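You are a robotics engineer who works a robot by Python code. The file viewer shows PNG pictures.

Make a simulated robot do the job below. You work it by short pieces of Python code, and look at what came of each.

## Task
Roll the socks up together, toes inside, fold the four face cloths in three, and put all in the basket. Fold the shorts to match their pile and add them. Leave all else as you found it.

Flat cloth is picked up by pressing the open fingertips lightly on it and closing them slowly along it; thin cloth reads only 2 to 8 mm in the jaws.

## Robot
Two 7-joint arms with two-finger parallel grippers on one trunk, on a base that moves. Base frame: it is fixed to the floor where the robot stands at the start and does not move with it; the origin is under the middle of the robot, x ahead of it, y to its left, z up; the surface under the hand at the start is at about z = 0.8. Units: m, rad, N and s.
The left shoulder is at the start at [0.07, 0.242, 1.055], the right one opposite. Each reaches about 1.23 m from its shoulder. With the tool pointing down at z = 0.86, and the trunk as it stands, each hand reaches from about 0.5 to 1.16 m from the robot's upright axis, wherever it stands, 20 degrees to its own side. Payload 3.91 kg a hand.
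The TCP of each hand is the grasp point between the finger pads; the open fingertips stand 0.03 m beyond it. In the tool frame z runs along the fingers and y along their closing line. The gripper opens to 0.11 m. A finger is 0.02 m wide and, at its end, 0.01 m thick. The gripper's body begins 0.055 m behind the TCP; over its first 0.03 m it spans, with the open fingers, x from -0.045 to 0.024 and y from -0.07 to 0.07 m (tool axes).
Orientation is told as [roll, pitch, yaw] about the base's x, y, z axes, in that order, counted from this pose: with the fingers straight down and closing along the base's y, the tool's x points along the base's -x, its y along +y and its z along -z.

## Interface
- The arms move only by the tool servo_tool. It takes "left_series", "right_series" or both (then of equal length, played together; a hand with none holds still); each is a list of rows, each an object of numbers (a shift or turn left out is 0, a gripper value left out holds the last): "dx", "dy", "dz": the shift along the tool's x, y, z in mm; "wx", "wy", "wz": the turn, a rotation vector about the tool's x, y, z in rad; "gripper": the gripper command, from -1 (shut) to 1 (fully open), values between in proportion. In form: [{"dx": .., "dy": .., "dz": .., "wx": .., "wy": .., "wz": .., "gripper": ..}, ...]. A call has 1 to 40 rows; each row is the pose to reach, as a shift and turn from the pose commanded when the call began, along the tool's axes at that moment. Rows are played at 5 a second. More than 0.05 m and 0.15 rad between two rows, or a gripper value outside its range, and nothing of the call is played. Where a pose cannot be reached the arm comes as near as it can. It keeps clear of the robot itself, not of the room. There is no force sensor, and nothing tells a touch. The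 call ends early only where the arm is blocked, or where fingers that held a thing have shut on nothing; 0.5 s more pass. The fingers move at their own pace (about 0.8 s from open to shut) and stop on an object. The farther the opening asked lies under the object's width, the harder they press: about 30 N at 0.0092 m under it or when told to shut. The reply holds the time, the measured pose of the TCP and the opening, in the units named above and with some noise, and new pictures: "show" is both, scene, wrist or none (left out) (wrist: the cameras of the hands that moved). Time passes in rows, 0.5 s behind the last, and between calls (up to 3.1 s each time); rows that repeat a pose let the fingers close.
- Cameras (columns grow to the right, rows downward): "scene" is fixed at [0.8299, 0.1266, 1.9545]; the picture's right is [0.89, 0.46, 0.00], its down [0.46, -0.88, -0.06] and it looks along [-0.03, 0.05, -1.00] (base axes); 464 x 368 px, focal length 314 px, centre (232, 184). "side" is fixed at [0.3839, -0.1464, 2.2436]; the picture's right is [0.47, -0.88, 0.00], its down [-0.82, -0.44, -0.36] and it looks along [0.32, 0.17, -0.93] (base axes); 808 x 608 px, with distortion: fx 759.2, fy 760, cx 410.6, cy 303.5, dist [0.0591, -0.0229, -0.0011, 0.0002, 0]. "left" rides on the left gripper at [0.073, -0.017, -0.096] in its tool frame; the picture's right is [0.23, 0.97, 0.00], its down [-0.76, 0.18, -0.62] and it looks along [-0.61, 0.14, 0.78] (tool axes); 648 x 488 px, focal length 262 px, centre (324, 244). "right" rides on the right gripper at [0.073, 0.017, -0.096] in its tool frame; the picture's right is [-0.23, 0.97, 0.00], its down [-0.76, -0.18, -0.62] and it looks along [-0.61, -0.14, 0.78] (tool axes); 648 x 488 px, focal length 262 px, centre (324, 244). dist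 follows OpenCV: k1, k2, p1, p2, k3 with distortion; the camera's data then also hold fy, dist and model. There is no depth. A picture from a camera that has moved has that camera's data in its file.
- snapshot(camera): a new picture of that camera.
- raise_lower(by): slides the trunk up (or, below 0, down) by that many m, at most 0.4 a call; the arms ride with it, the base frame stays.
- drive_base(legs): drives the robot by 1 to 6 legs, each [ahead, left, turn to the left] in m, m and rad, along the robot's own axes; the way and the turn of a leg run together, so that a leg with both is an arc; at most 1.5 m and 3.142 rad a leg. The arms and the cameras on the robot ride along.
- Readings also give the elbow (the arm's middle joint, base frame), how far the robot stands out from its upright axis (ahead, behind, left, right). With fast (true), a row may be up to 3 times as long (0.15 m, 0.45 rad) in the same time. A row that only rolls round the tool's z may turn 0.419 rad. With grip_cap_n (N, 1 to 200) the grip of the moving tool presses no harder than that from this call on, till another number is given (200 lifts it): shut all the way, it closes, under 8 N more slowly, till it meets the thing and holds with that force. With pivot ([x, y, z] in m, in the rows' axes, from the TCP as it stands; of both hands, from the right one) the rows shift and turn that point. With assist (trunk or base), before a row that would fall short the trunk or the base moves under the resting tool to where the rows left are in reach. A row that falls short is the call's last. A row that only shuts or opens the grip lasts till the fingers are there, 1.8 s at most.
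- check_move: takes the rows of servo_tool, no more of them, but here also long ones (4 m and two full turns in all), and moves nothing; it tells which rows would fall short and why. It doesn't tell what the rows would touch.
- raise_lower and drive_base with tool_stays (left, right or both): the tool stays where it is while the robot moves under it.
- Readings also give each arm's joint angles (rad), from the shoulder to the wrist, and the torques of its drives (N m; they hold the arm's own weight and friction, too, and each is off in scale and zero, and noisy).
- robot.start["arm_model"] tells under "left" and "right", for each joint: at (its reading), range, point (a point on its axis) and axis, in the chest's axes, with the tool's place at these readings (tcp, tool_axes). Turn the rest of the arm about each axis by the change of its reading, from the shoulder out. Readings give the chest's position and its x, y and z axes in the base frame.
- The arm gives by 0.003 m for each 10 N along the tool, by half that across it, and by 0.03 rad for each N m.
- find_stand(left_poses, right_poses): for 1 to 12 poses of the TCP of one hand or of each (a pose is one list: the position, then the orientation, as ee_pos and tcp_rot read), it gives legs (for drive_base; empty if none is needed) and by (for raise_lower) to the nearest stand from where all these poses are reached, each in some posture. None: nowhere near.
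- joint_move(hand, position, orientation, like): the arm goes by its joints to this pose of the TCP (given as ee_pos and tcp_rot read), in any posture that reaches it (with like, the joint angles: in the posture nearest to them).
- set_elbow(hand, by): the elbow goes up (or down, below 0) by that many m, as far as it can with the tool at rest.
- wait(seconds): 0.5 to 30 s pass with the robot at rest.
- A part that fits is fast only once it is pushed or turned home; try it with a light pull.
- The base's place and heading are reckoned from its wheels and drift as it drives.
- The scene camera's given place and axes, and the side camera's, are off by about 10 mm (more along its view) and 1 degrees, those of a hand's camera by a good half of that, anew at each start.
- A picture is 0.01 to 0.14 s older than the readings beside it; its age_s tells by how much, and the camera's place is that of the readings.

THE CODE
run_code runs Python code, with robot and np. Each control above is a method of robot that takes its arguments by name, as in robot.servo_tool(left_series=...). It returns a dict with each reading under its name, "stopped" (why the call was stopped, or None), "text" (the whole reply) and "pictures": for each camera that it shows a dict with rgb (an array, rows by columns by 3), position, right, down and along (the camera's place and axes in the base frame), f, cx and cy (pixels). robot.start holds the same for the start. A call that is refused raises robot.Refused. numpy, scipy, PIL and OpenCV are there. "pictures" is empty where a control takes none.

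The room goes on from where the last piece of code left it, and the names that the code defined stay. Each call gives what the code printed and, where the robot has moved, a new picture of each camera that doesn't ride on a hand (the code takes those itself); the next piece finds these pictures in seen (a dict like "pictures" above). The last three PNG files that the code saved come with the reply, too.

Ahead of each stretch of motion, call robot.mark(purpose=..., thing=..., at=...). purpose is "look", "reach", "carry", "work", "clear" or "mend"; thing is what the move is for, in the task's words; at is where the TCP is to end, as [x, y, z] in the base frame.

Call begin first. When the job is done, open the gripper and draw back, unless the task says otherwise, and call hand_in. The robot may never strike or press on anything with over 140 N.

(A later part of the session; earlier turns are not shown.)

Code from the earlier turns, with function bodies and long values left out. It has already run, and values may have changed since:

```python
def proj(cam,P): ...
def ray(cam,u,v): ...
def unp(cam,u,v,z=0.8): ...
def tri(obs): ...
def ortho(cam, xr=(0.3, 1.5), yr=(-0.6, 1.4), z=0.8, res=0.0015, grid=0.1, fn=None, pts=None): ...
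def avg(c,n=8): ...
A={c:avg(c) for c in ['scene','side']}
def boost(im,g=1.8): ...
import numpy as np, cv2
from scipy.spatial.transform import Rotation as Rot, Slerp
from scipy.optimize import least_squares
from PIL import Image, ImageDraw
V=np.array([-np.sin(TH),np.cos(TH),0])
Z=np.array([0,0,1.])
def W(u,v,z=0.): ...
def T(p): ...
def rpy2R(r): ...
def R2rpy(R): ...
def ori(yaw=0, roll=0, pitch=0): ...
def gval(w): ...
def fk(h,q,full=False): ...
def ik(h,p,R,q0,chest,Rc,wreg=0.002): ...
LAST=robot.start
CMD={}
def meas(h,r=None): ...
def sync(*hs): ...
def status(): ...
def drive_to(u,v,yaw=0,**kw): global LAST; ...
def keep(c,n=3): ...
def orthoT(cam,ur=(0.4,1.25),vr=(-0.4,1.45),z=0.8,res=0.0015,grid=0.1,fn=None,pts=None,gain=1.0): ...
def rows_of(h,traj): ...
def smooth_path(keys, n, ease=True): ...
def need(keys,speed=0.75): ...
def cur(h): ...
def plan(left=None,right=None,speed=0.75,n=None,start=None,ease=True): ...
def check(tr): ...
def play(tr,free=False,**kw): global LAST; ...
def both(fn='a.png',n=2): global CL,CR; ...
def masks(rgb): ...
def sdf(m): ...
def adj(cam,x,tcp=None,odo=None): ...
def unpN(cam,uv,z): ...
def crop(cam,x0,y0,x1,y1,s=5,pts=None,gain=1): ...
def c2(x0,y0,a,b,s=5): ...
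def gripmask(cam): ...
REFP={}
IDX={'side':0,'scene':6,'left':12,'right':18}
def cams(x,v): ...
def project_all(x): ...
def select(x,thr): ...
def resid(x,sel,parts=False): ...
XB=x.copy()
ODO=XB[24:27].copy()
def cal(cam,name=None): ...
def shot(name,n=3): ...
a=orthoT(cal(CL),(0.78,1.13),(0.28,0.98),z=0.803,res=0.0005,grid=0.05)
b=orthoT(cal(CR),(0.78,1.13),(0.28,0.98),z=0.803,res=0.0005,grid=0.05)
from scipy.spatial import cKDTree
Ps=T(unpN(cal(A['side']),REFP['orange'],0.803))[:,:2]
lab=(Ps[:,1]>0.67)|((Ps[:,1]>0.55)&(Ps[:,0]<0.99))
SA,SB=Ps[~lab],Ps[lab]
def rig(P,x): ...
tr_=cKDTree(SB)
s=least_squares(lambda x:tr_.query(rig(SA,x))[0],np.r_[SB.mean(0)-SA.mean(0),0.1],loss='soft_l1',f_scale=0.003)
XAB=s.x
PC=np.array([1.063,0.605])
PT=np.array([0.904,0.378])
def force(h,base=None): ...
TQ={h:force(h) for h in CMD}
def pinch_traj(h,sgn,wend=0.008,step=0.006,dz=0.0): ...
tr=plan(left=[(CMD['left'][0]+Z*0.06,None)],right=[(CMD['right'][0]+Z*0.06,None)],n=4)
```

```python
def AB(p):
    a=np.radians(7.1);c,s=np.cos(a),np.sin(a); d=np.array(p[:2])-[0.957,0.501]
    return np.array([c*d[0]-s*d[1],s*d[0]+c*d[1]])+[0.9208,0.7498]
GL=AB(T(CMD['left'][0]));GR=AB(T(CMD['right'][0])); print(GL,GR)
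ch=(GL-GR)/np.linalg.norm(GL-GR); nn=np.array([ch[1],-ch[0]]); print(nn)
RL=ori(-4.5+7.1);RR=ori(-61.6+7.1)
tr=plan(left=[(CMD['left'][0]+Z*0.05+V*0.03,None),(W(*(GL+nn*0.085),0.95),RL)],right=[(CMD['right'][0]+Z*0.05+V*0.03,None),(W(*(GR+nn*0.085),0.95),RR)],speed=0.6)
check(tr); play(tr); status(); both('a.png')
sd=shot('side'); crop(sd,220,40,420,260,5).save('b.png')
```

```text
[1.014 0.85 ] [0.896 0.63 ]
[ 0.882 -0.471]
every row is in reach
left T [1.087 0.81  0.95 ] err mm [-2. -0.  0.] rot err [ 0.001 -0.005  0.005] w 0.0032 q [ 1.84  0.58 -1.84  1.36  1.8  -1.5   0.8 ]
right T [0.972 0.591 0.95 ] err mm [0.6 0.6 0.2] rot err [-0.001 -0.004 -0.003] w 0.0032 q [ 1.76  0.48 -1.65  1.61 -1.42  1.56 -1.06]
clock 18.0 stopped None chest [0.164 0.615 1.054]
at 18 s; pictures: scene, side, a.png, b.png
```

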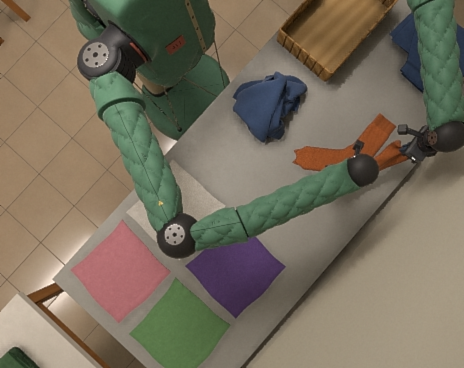

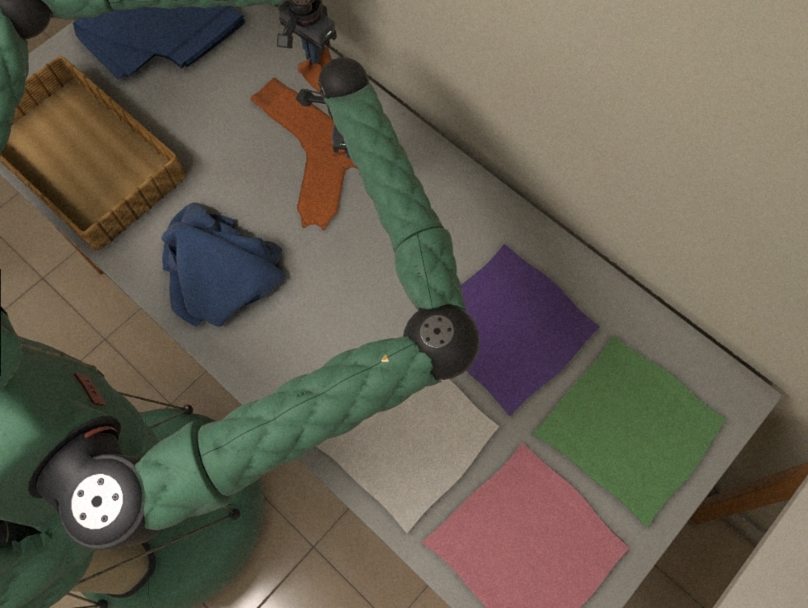

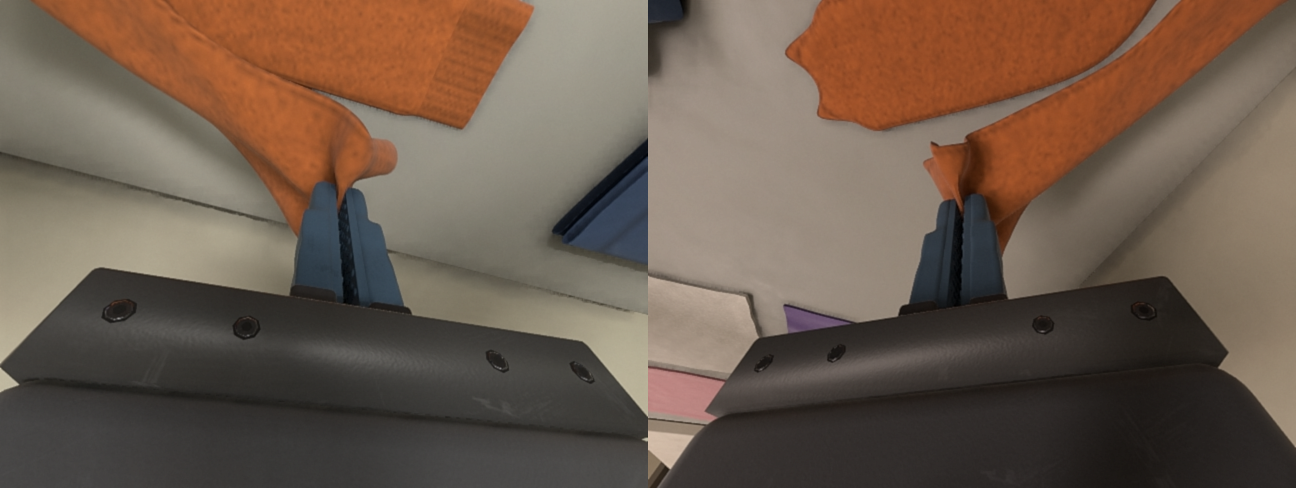

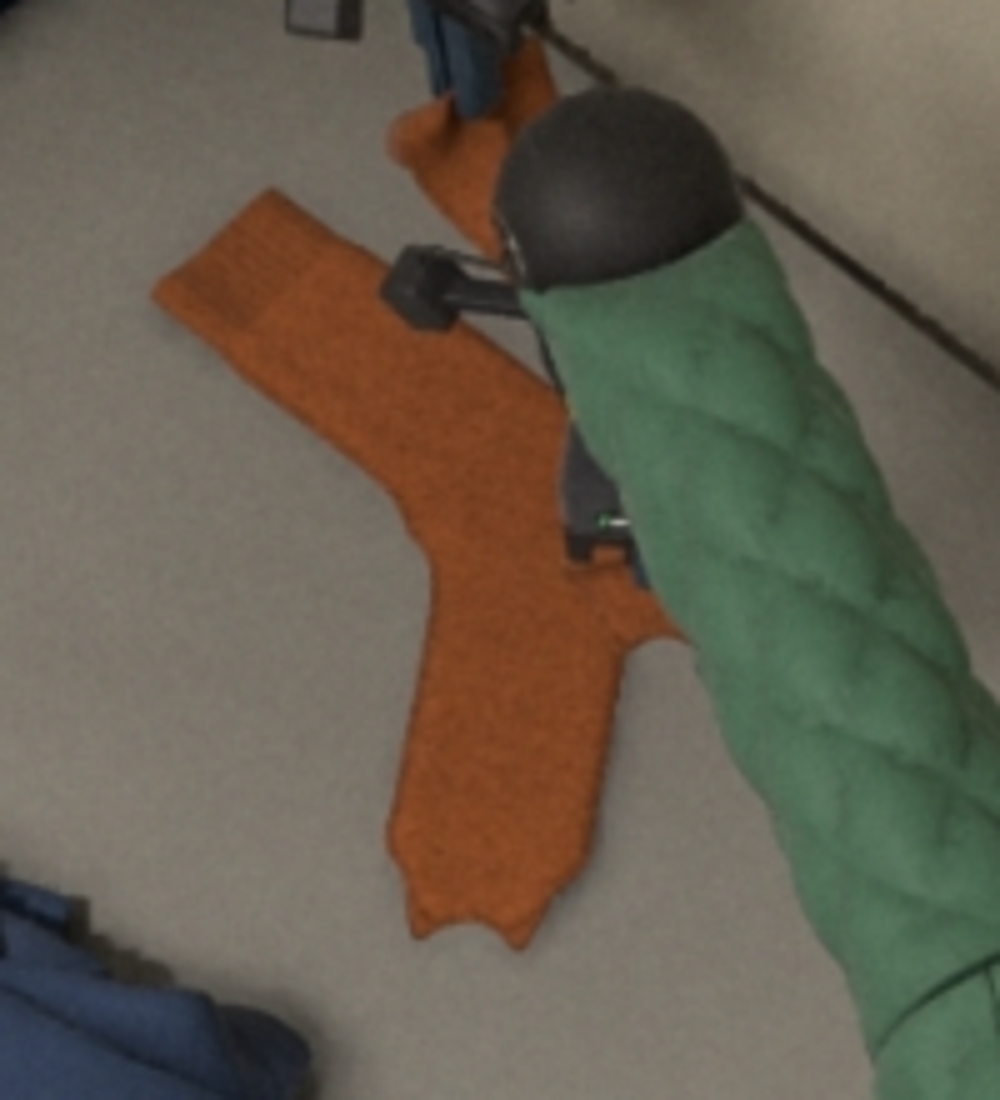

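```python
def seq(G): return [(W(*(G+nn*o),0.83+h),None) for o,h in [(0.085,0.097),(0.06,0.066),(0.028,0.038),(0.004,0.02)]]
tr=plan(left=seq(GL),right=seq(GR),n=10)
play(tr); status(); both('a.png')
```

```text
left T [1.016 0.849 0.851] err mm [-1.4  0.5  0.7] rot err [ 0.002 -0.002  0.003] w 0.0032 q [ 1.78  0.72 -1.88  1.59  1.71 -1.39  0.88]
right T [0.9   0.629 0.85 ] err mm [ 0.3  0.4 -0.3] rot err [-0.001 -0.004 -0.003] w 0.0032 q [ 1.68  0.47 -1.71  1.78 -1.51  1.45 -0.89]
clock 20.9 stopped None chest [0.164 0.615 1.054]
at 21 s; pictures: scene, side, a.png
```

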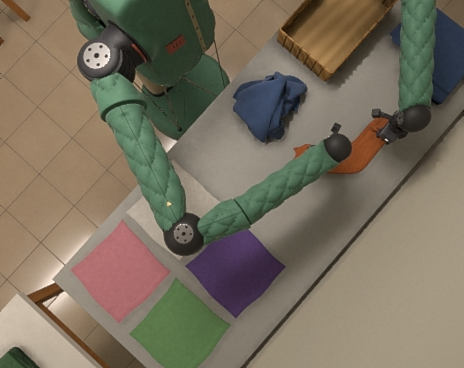

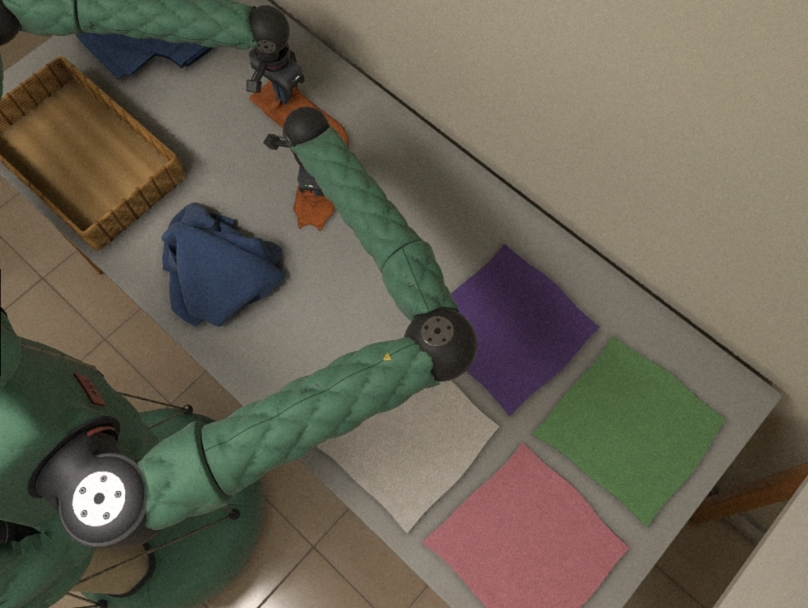

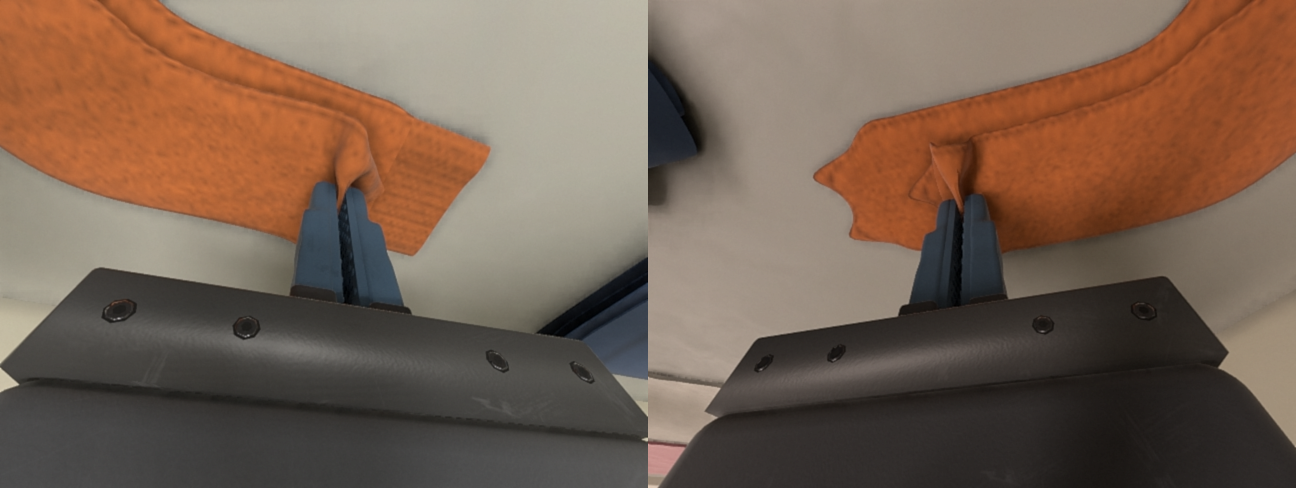

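```python
a=orthoT(cal(CL),(0.8,1.1),(0.52,0.95),z=0.806,res=0.0004,grid=0.02)
b=orthoT(cal(CR),(0.8,1.1),(0.52,0.95),z=0.806,res=0.0004,grid=0.02)
a.save('a.png');b.save('b.png')
orthoT(shot('scene',6),(0.8,1.1),(0.52,0.95),z=0.806,res=0.0004,grid=0.02,fn='c.png',pts=SB)
```

```text
at 21 s; pictures: a.png, b.png, c.png
```

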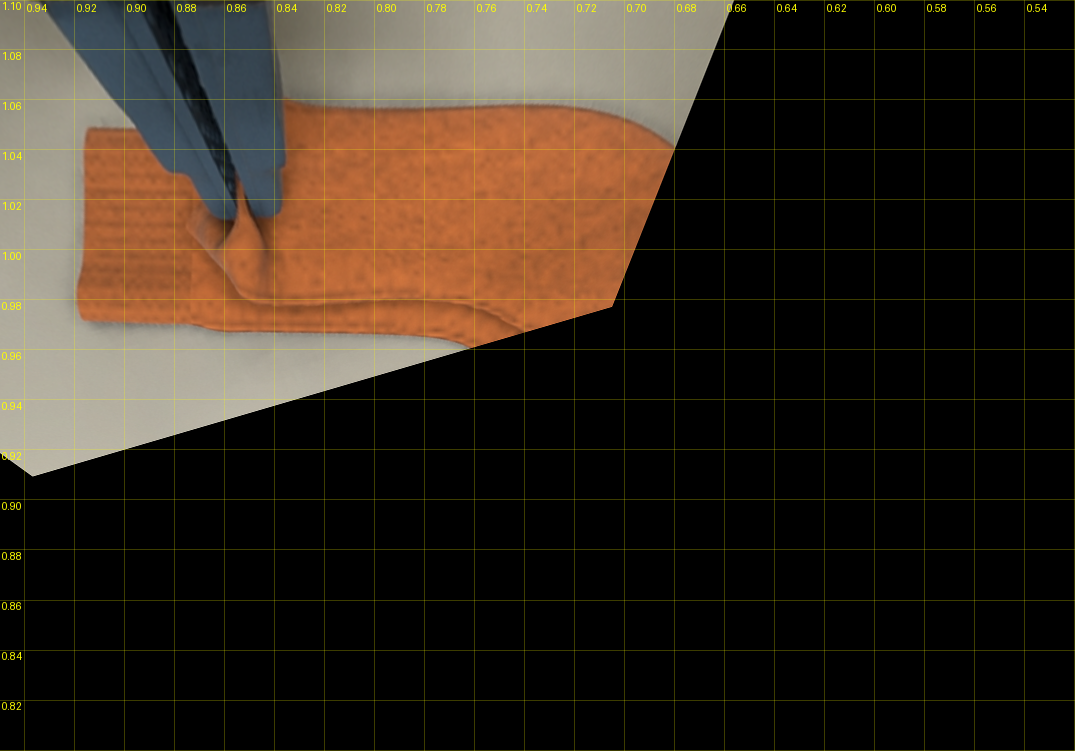

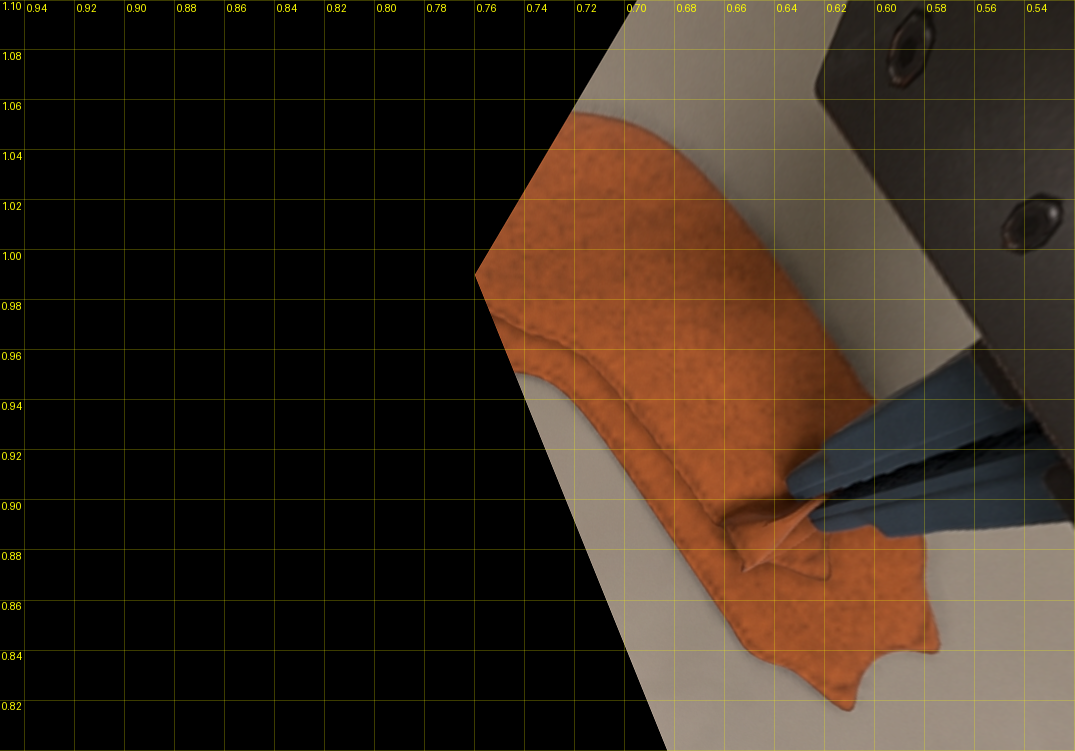

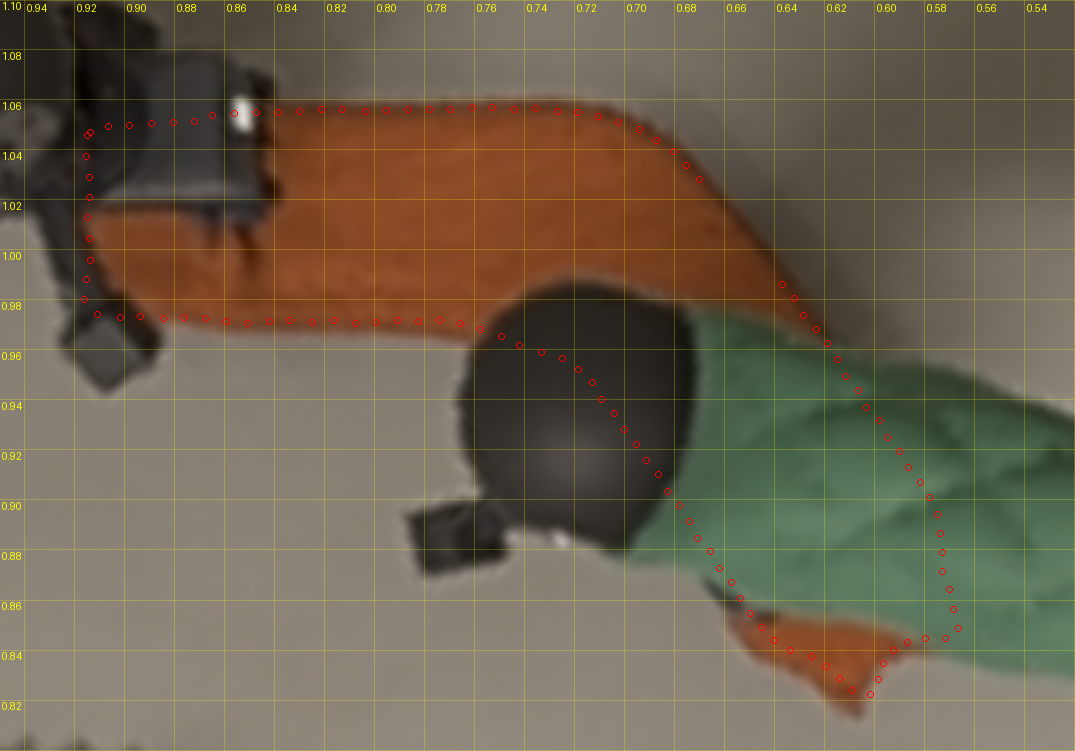

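```python
GL2=GL+np.array([-0.009,0.003]);GR2=GR+np.array([-0.007,0.009])
tr=plan(left=[(W(*GL2,0.848),None),(W(*GL2,0.8365),None)],right=[(W(*GR2,0.848),None),(W(*GR2,0.8365),None)],n=4)
play(tr); status()
def spread_traj(h,sgn,w1=0.04,w0=0.004,start=None,step=0.009):
    p,R,_=start or cur(h); ws=np.linspace(w0,w1,int(np.ceil((w1-w0)/step))+1)[1:]
    y=R[:,1].copy(); y[2]=0; y/=np.linalg.norm(y)
    t=[(p+sgn*y*(w-w0)/2,R,w) for w in ws]; return t+[t[-1]]
robot.mark(purpose='clear',thing='socks',at=W(0.88,0.62,0.9).tolist())
tr={'left':spread_traj('left',1),'right':spread_traj('right',-1)}
tr=plan(left=[(tr['left'][-1][0]+Z*0.04,None)],right=[(tr['right'][-1][0]+Z*0.04,None)],start=tr,n=2)
play(tr,free=True); both('a.png')
```

```text
left T [1.004 0.853 0.838] err mm [-0.8 -0.4  1.2] rot err [ 0.002 -0.002  0.003] w 0.0032 q [ 1.78  0.74 -1.9   1.62  1.7  -1.37  0.9 ]
right T [0.89  0.64  0.837] err mm [1.1 0.7 0. ] rot err [-0.001 -0.003 -0.003] w 0.0032 q [ 1.66  0.45 -1.72  1.79 -1.53  1.44 -0.86]
clock 22.2 stopped None chest [0.163 0.615 1.055]
left T [1.002 0.871 0.877] err mm [-2.1  0.   0.5] rot err [ 0.003 -0.008  0.003] w 0.0401 q [ 1.82  0.77 -1.89  1.63  1.73 -1.41  0.87]
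right T [0.876 0.63  0.876] err mm [ 0.8  0.7 -0.2] rot err [-0.004 -0.001 -0.005] w 0.0404 q [ 1.7   0.48 -1.69  1.83 -1.48  1.48 -0.85]
clock 24.4 stopped None chest [0.163 0.615 1.053]
at 24 s; pictures: scene, side, a.png
```

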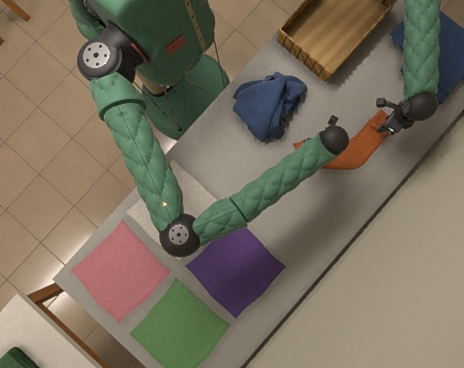

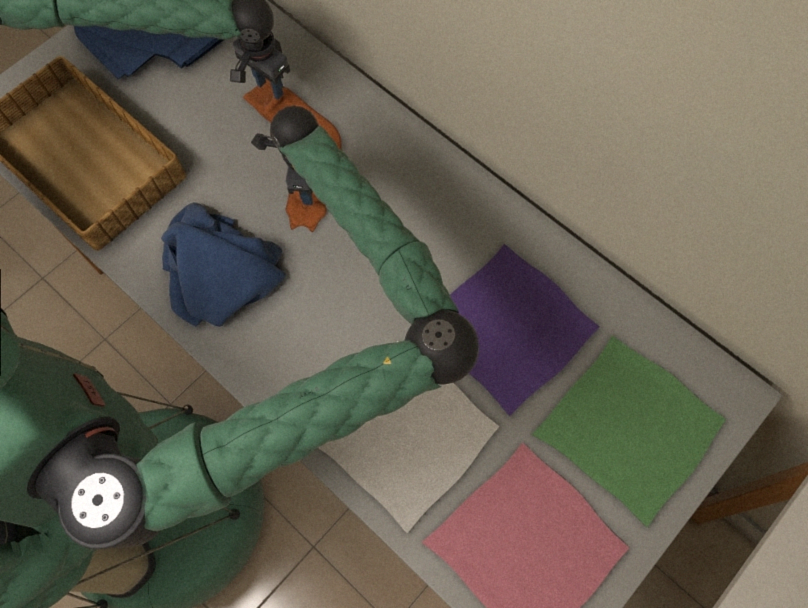

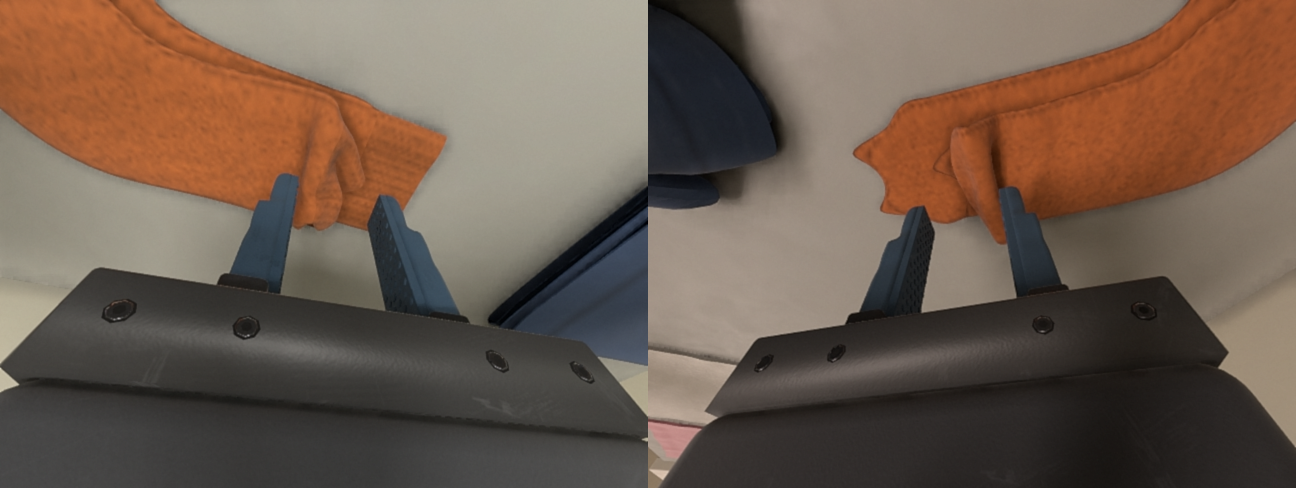

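```python
both('a.png',6)
a=crop(CL,260,60,460,260,4,gain=1.2); b=crop(CR,190,70,390,270,4,gain=1.3)
Image.fromarray(np.hstack([np.array(a),np.array(b)])).save('a.png')
sd=shot('side',8); crop(sd,230,60,360,245,6,gain=1.4).save('b.png')
a=orthoT(cal(CL),(0.78,1.08),(0.74,0.95),z=0.806,res=0.0004,grid=0.02)
b=orthoT(cal(CR),(0.78,1.08),(0.55,0.78),z=0.806,res=0.0004,grid=0.02)
Image.fromarray(np.hstack([np.array(a),np.array(b)])).save('c.png')
```

```text
at 24 s; pictures: a.png, b.png, c.png
```

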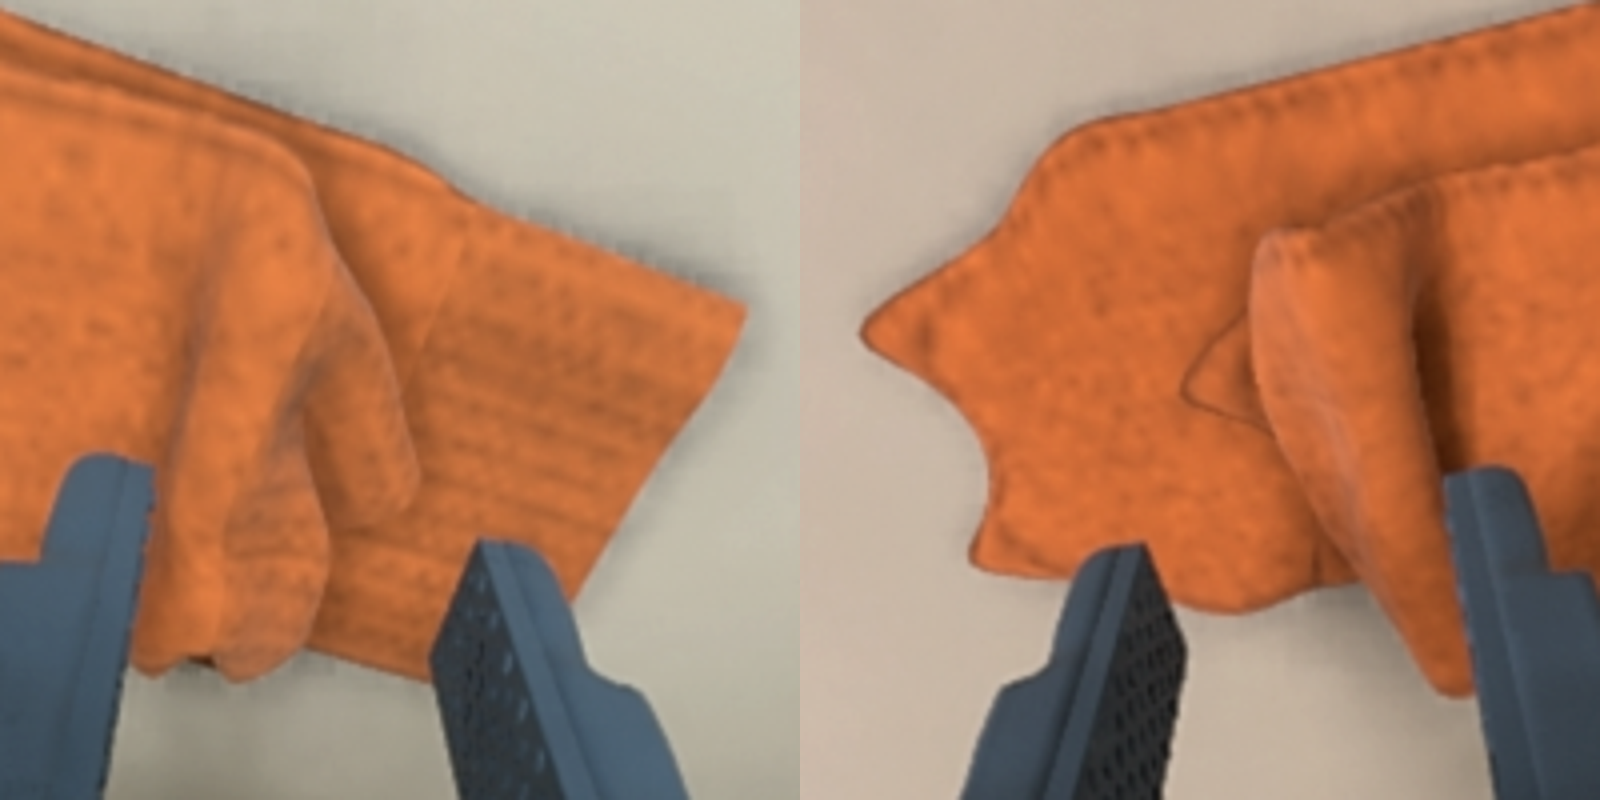

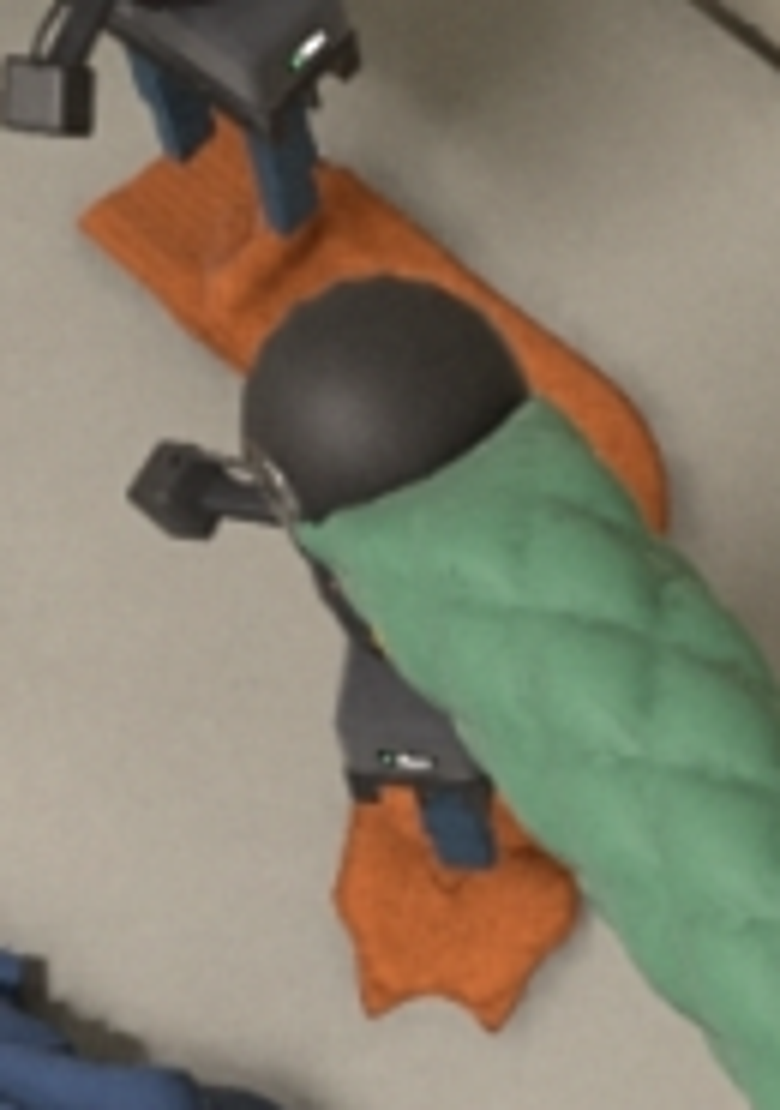

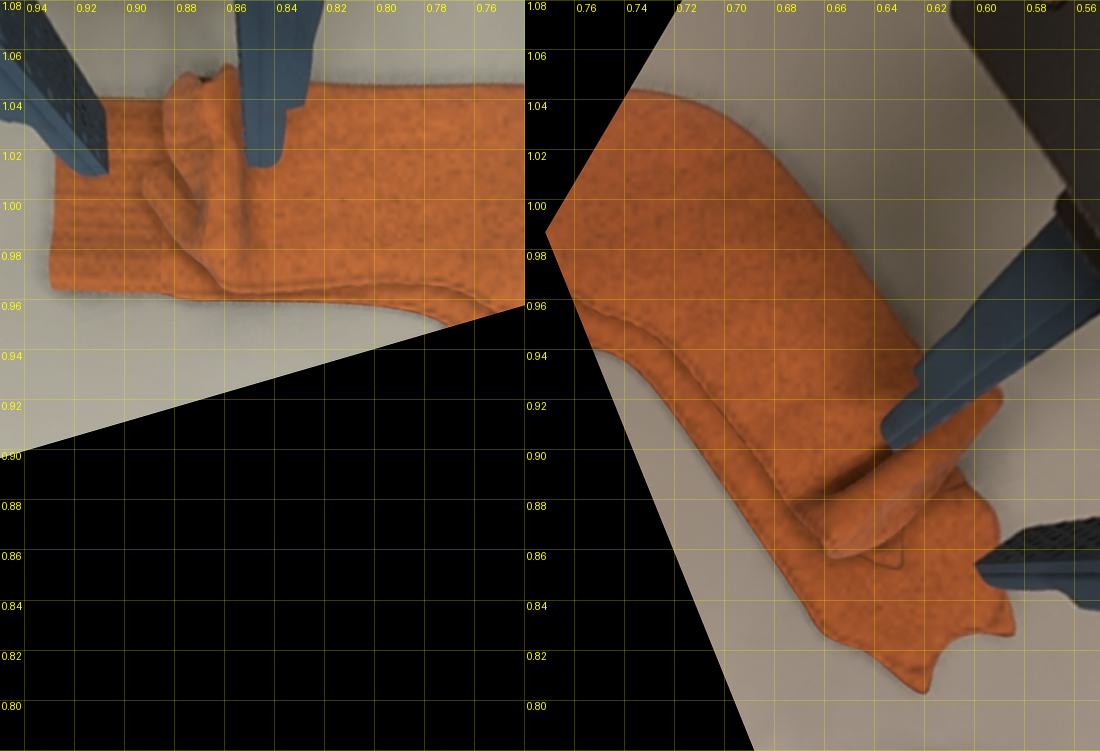

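```python
robot.mark(purpose='mend',thing='socks',at=W(1.003,0.858,0.84).tolist())
PL=np.array([1.003,0.858]);PR=np.array([0.881,0.638])
tr=plan(left=[(W(*PL,0.862),ori(0),0.024),(W(*PL,0.840),None)],right=[(W(*PR,0.868),ori(-55),0.04),(W(*PR,0.843),None)],n=4)
for h in tr:
    p,R,w=tr[h][-1]; tr[h]+=[(p,R,x) for x in (w*0.6,0,0,0)]
play(tr); status(); both('a.png')
```

```text
left T [1.004 0.858 0.84 ] err mm [0.7 0.2 0. ] rot err [0.    0.01  0.002] w 0.004 q [ 1.77  0.75 -1.89  1.62  1.71 -1.39  0.84]
right T [0.881 0.638 0.843] err mm [-0.1 -0.1  0.2] rot err [-0.004 -0.001 -0.003] w 0.0035 q [ 1.68  0.46 -1.72  1.81 -1.52  1.44 -0.84]
clock 31.8 stopped None chest [0.163 0.615 1.053]
at 32 s; pictures: scene, side, a.png
```

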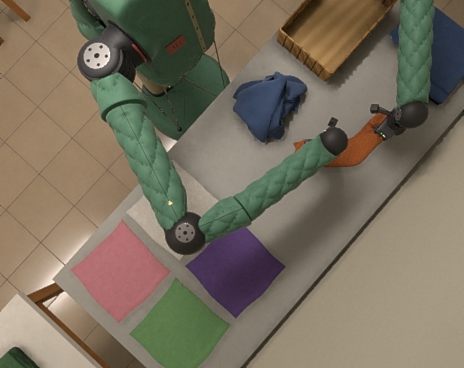

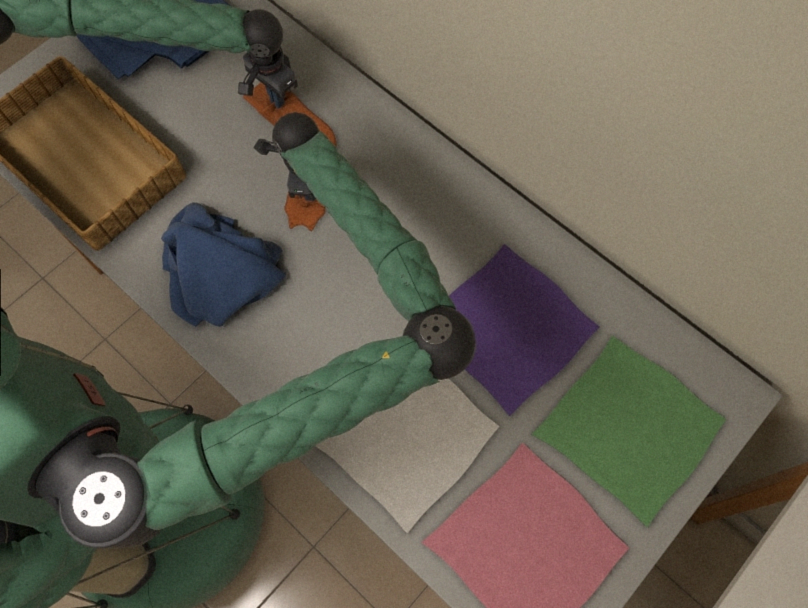

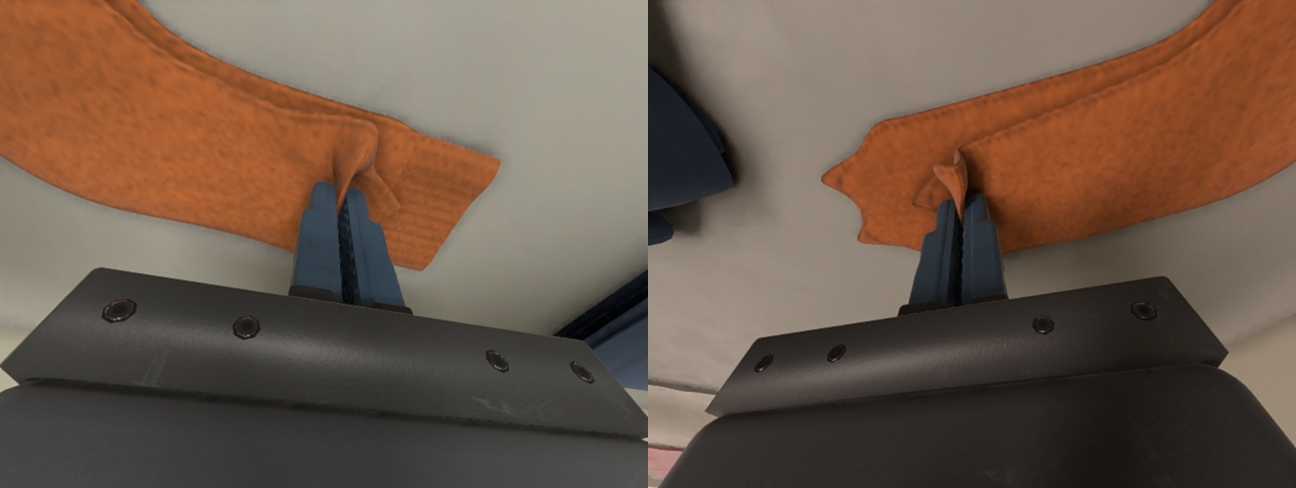

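```python
dL=np.array([0,1.]);dR=-np.array([np.cos(np.radians(35)),np.sin(np.radians(35))])  # outward directions
def sq(P,d,l): return [(W(*(P+d*o),0.83+h),None) for o,h in l]
l=[(-0.008,0.055),(-0.012,0.04),(-0.038,0.012)]
tr=plan(left=sq(PL,dL,l),right=sq(PR,dR,[(-0.008,0.045),(-0.01,0.035),(-0.028,0.012)]),n=9)
play(tr); status(); both('a.png')
```

```text
left T [1.004 0.82  0.842] err mm [0.6 0.4 0.1] rot err [-0.002  0.     0.004] w 0.004 q [ 1.77  0.7  -1.89  1.62  1.71 -1.37  0.89]
right T [0.904 0.654 0.842] err mm [0.1 0.2 0.4] rot err [-0.004  0.    -0.003] w 0.0035 q [ 1.66  0.42 -1.72  1.74 -1.52  1.45 -0.87]
clock 34.0 stopped None chest [0.164 0.615 1.055]
at 34 s; pictures: scene, side, a.png
```

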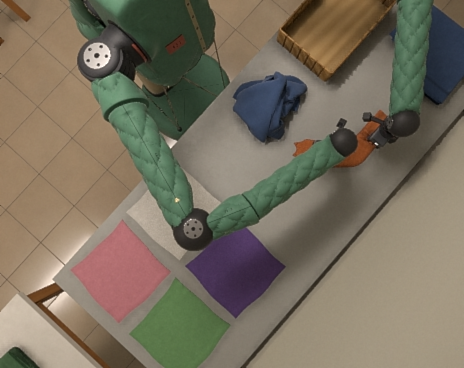

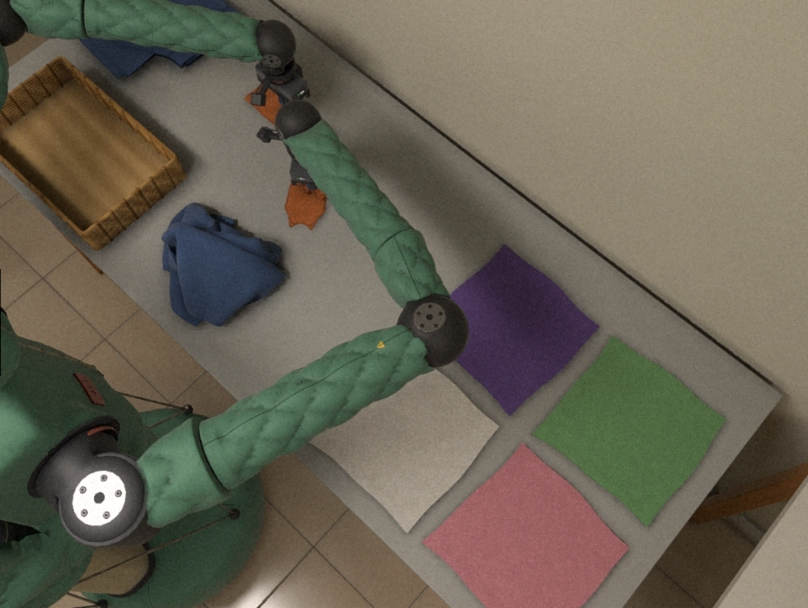

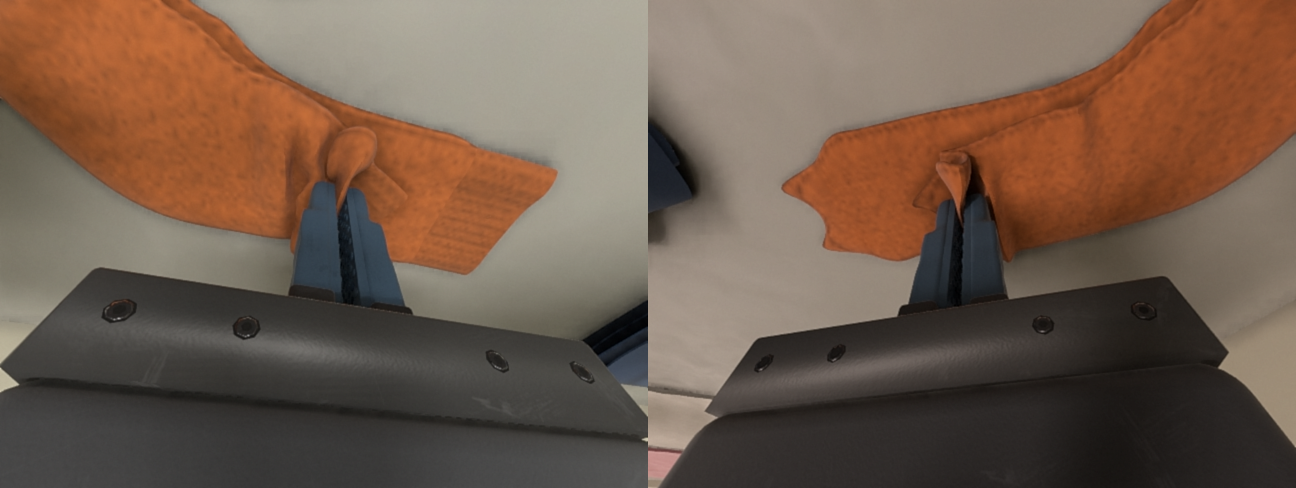

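```python
both('a.png',6)
a=crop(CL,270,100,470,300,4,gain=1.2); b=crop(CR,190,100,390,300,4,gain=1.3)
Image.fromarray(np.hstack([np.array(a),np.array(b)])).save('a.png')
sd=shot('side',8); crop(sd,230,60,360,245,6,gain=1.4).save('b.png')
```

```text
at 34 s; pictures: a.png, b.png
```

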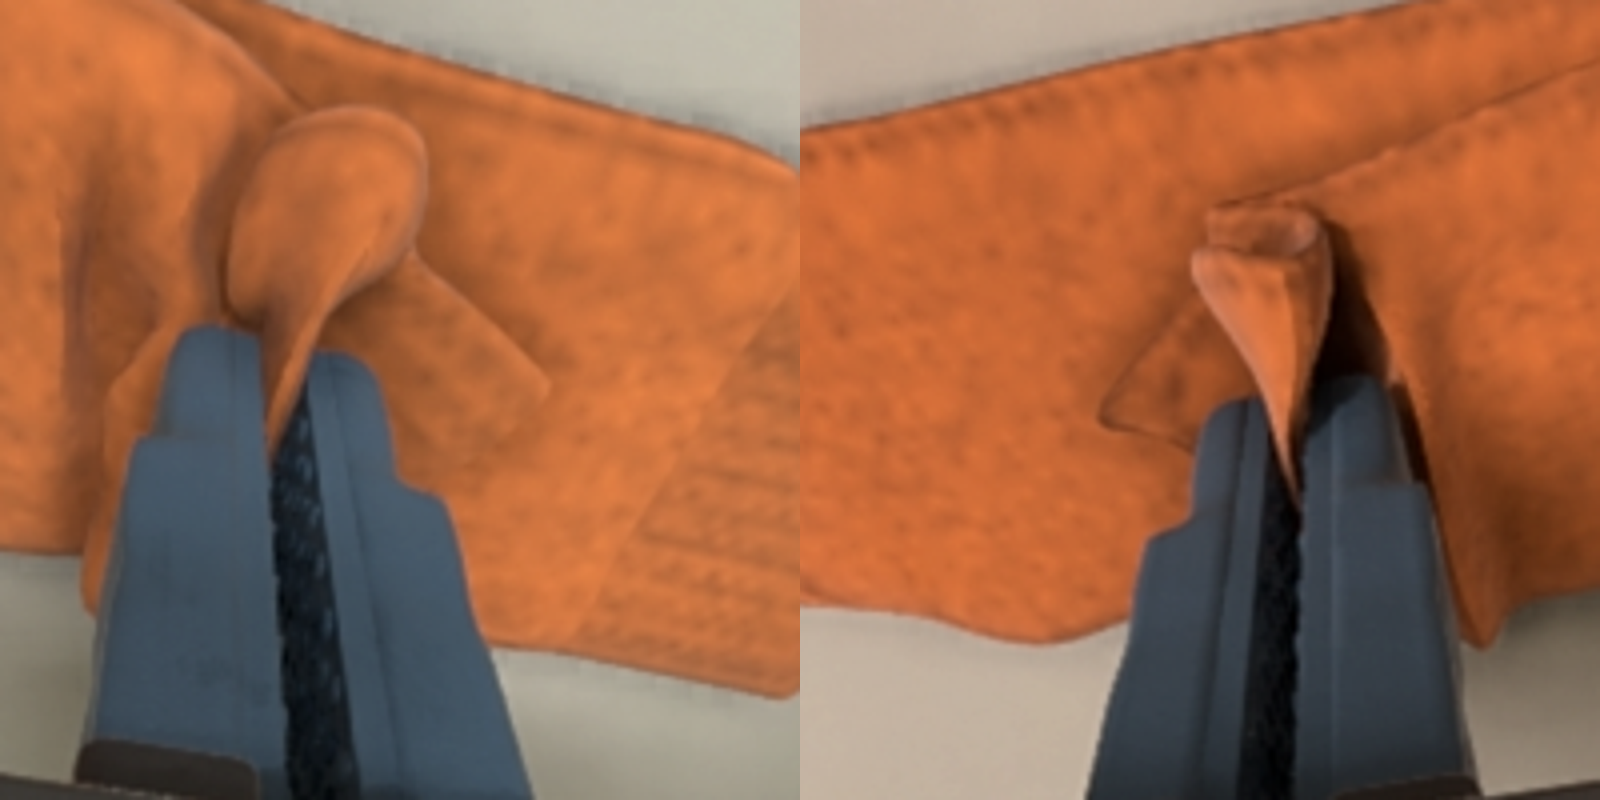

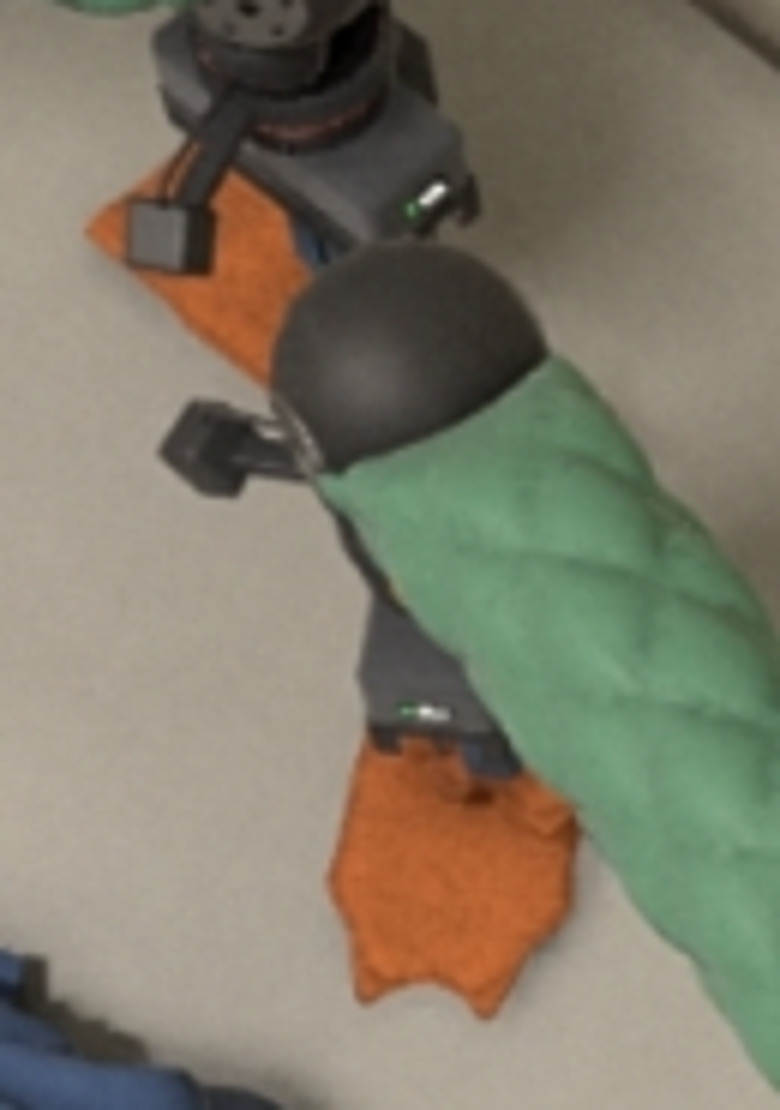

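```python
tr=plan(left=sq(PL,dL,[(0.003,0.012),(0.003,0.004)]),right=sq(PR,dR,[(0.0,0.012),(0.0,0.004)]),n=7)
play(tr); status(); both('a.png')
tr={'left':spread_traj('left',1,w1=0.05,step=0.007),'right':spread_traj('right',-1,w1=0.05,step=0.007)}
play(tr); status(); both('b.png')
```

```text
left T [1.003 0.861 0.837] err mm [ 0.1 -0.4  3.1] rot err [-0.005  0.001  0.002] w 0.0039 q [ 1.78  0.75 -1.9   1.62  1.71 -1.37  0.84]
right T [0.88  0.638 0.836] err mm [-0.8  0.4  2.1] rot err [-0.003 -0.004 -0.003] w 0.0035 q [ 1.66  0.46 -1.72  1.81 -1.53  1.44 -0.84]
clock 35.9 stopped None chest [0.162 0.615 1.054]
left T [1.004 0.884 0.835] err mm [ 0.8 -0.4  1.4] rot err [-0.004  0.005  0.002] w 0.0497 q [ 1.77  0.78 -1.9   1.62  1.7  -1.38  0.8 ]
right T [0.862 0.625 0.835] err mm [0.2 0.7 1.1] rot err [ 0.005 -0.004 -0.002] w 0.0497 q [ 1.67  0.49 -1.73  1.87 -1.53  1.43 -0.82]
clock 37.8 stopped None chest [0.163 0.615 1.053]
at 38 s; pictures: scene, side, a.png, b.png
```

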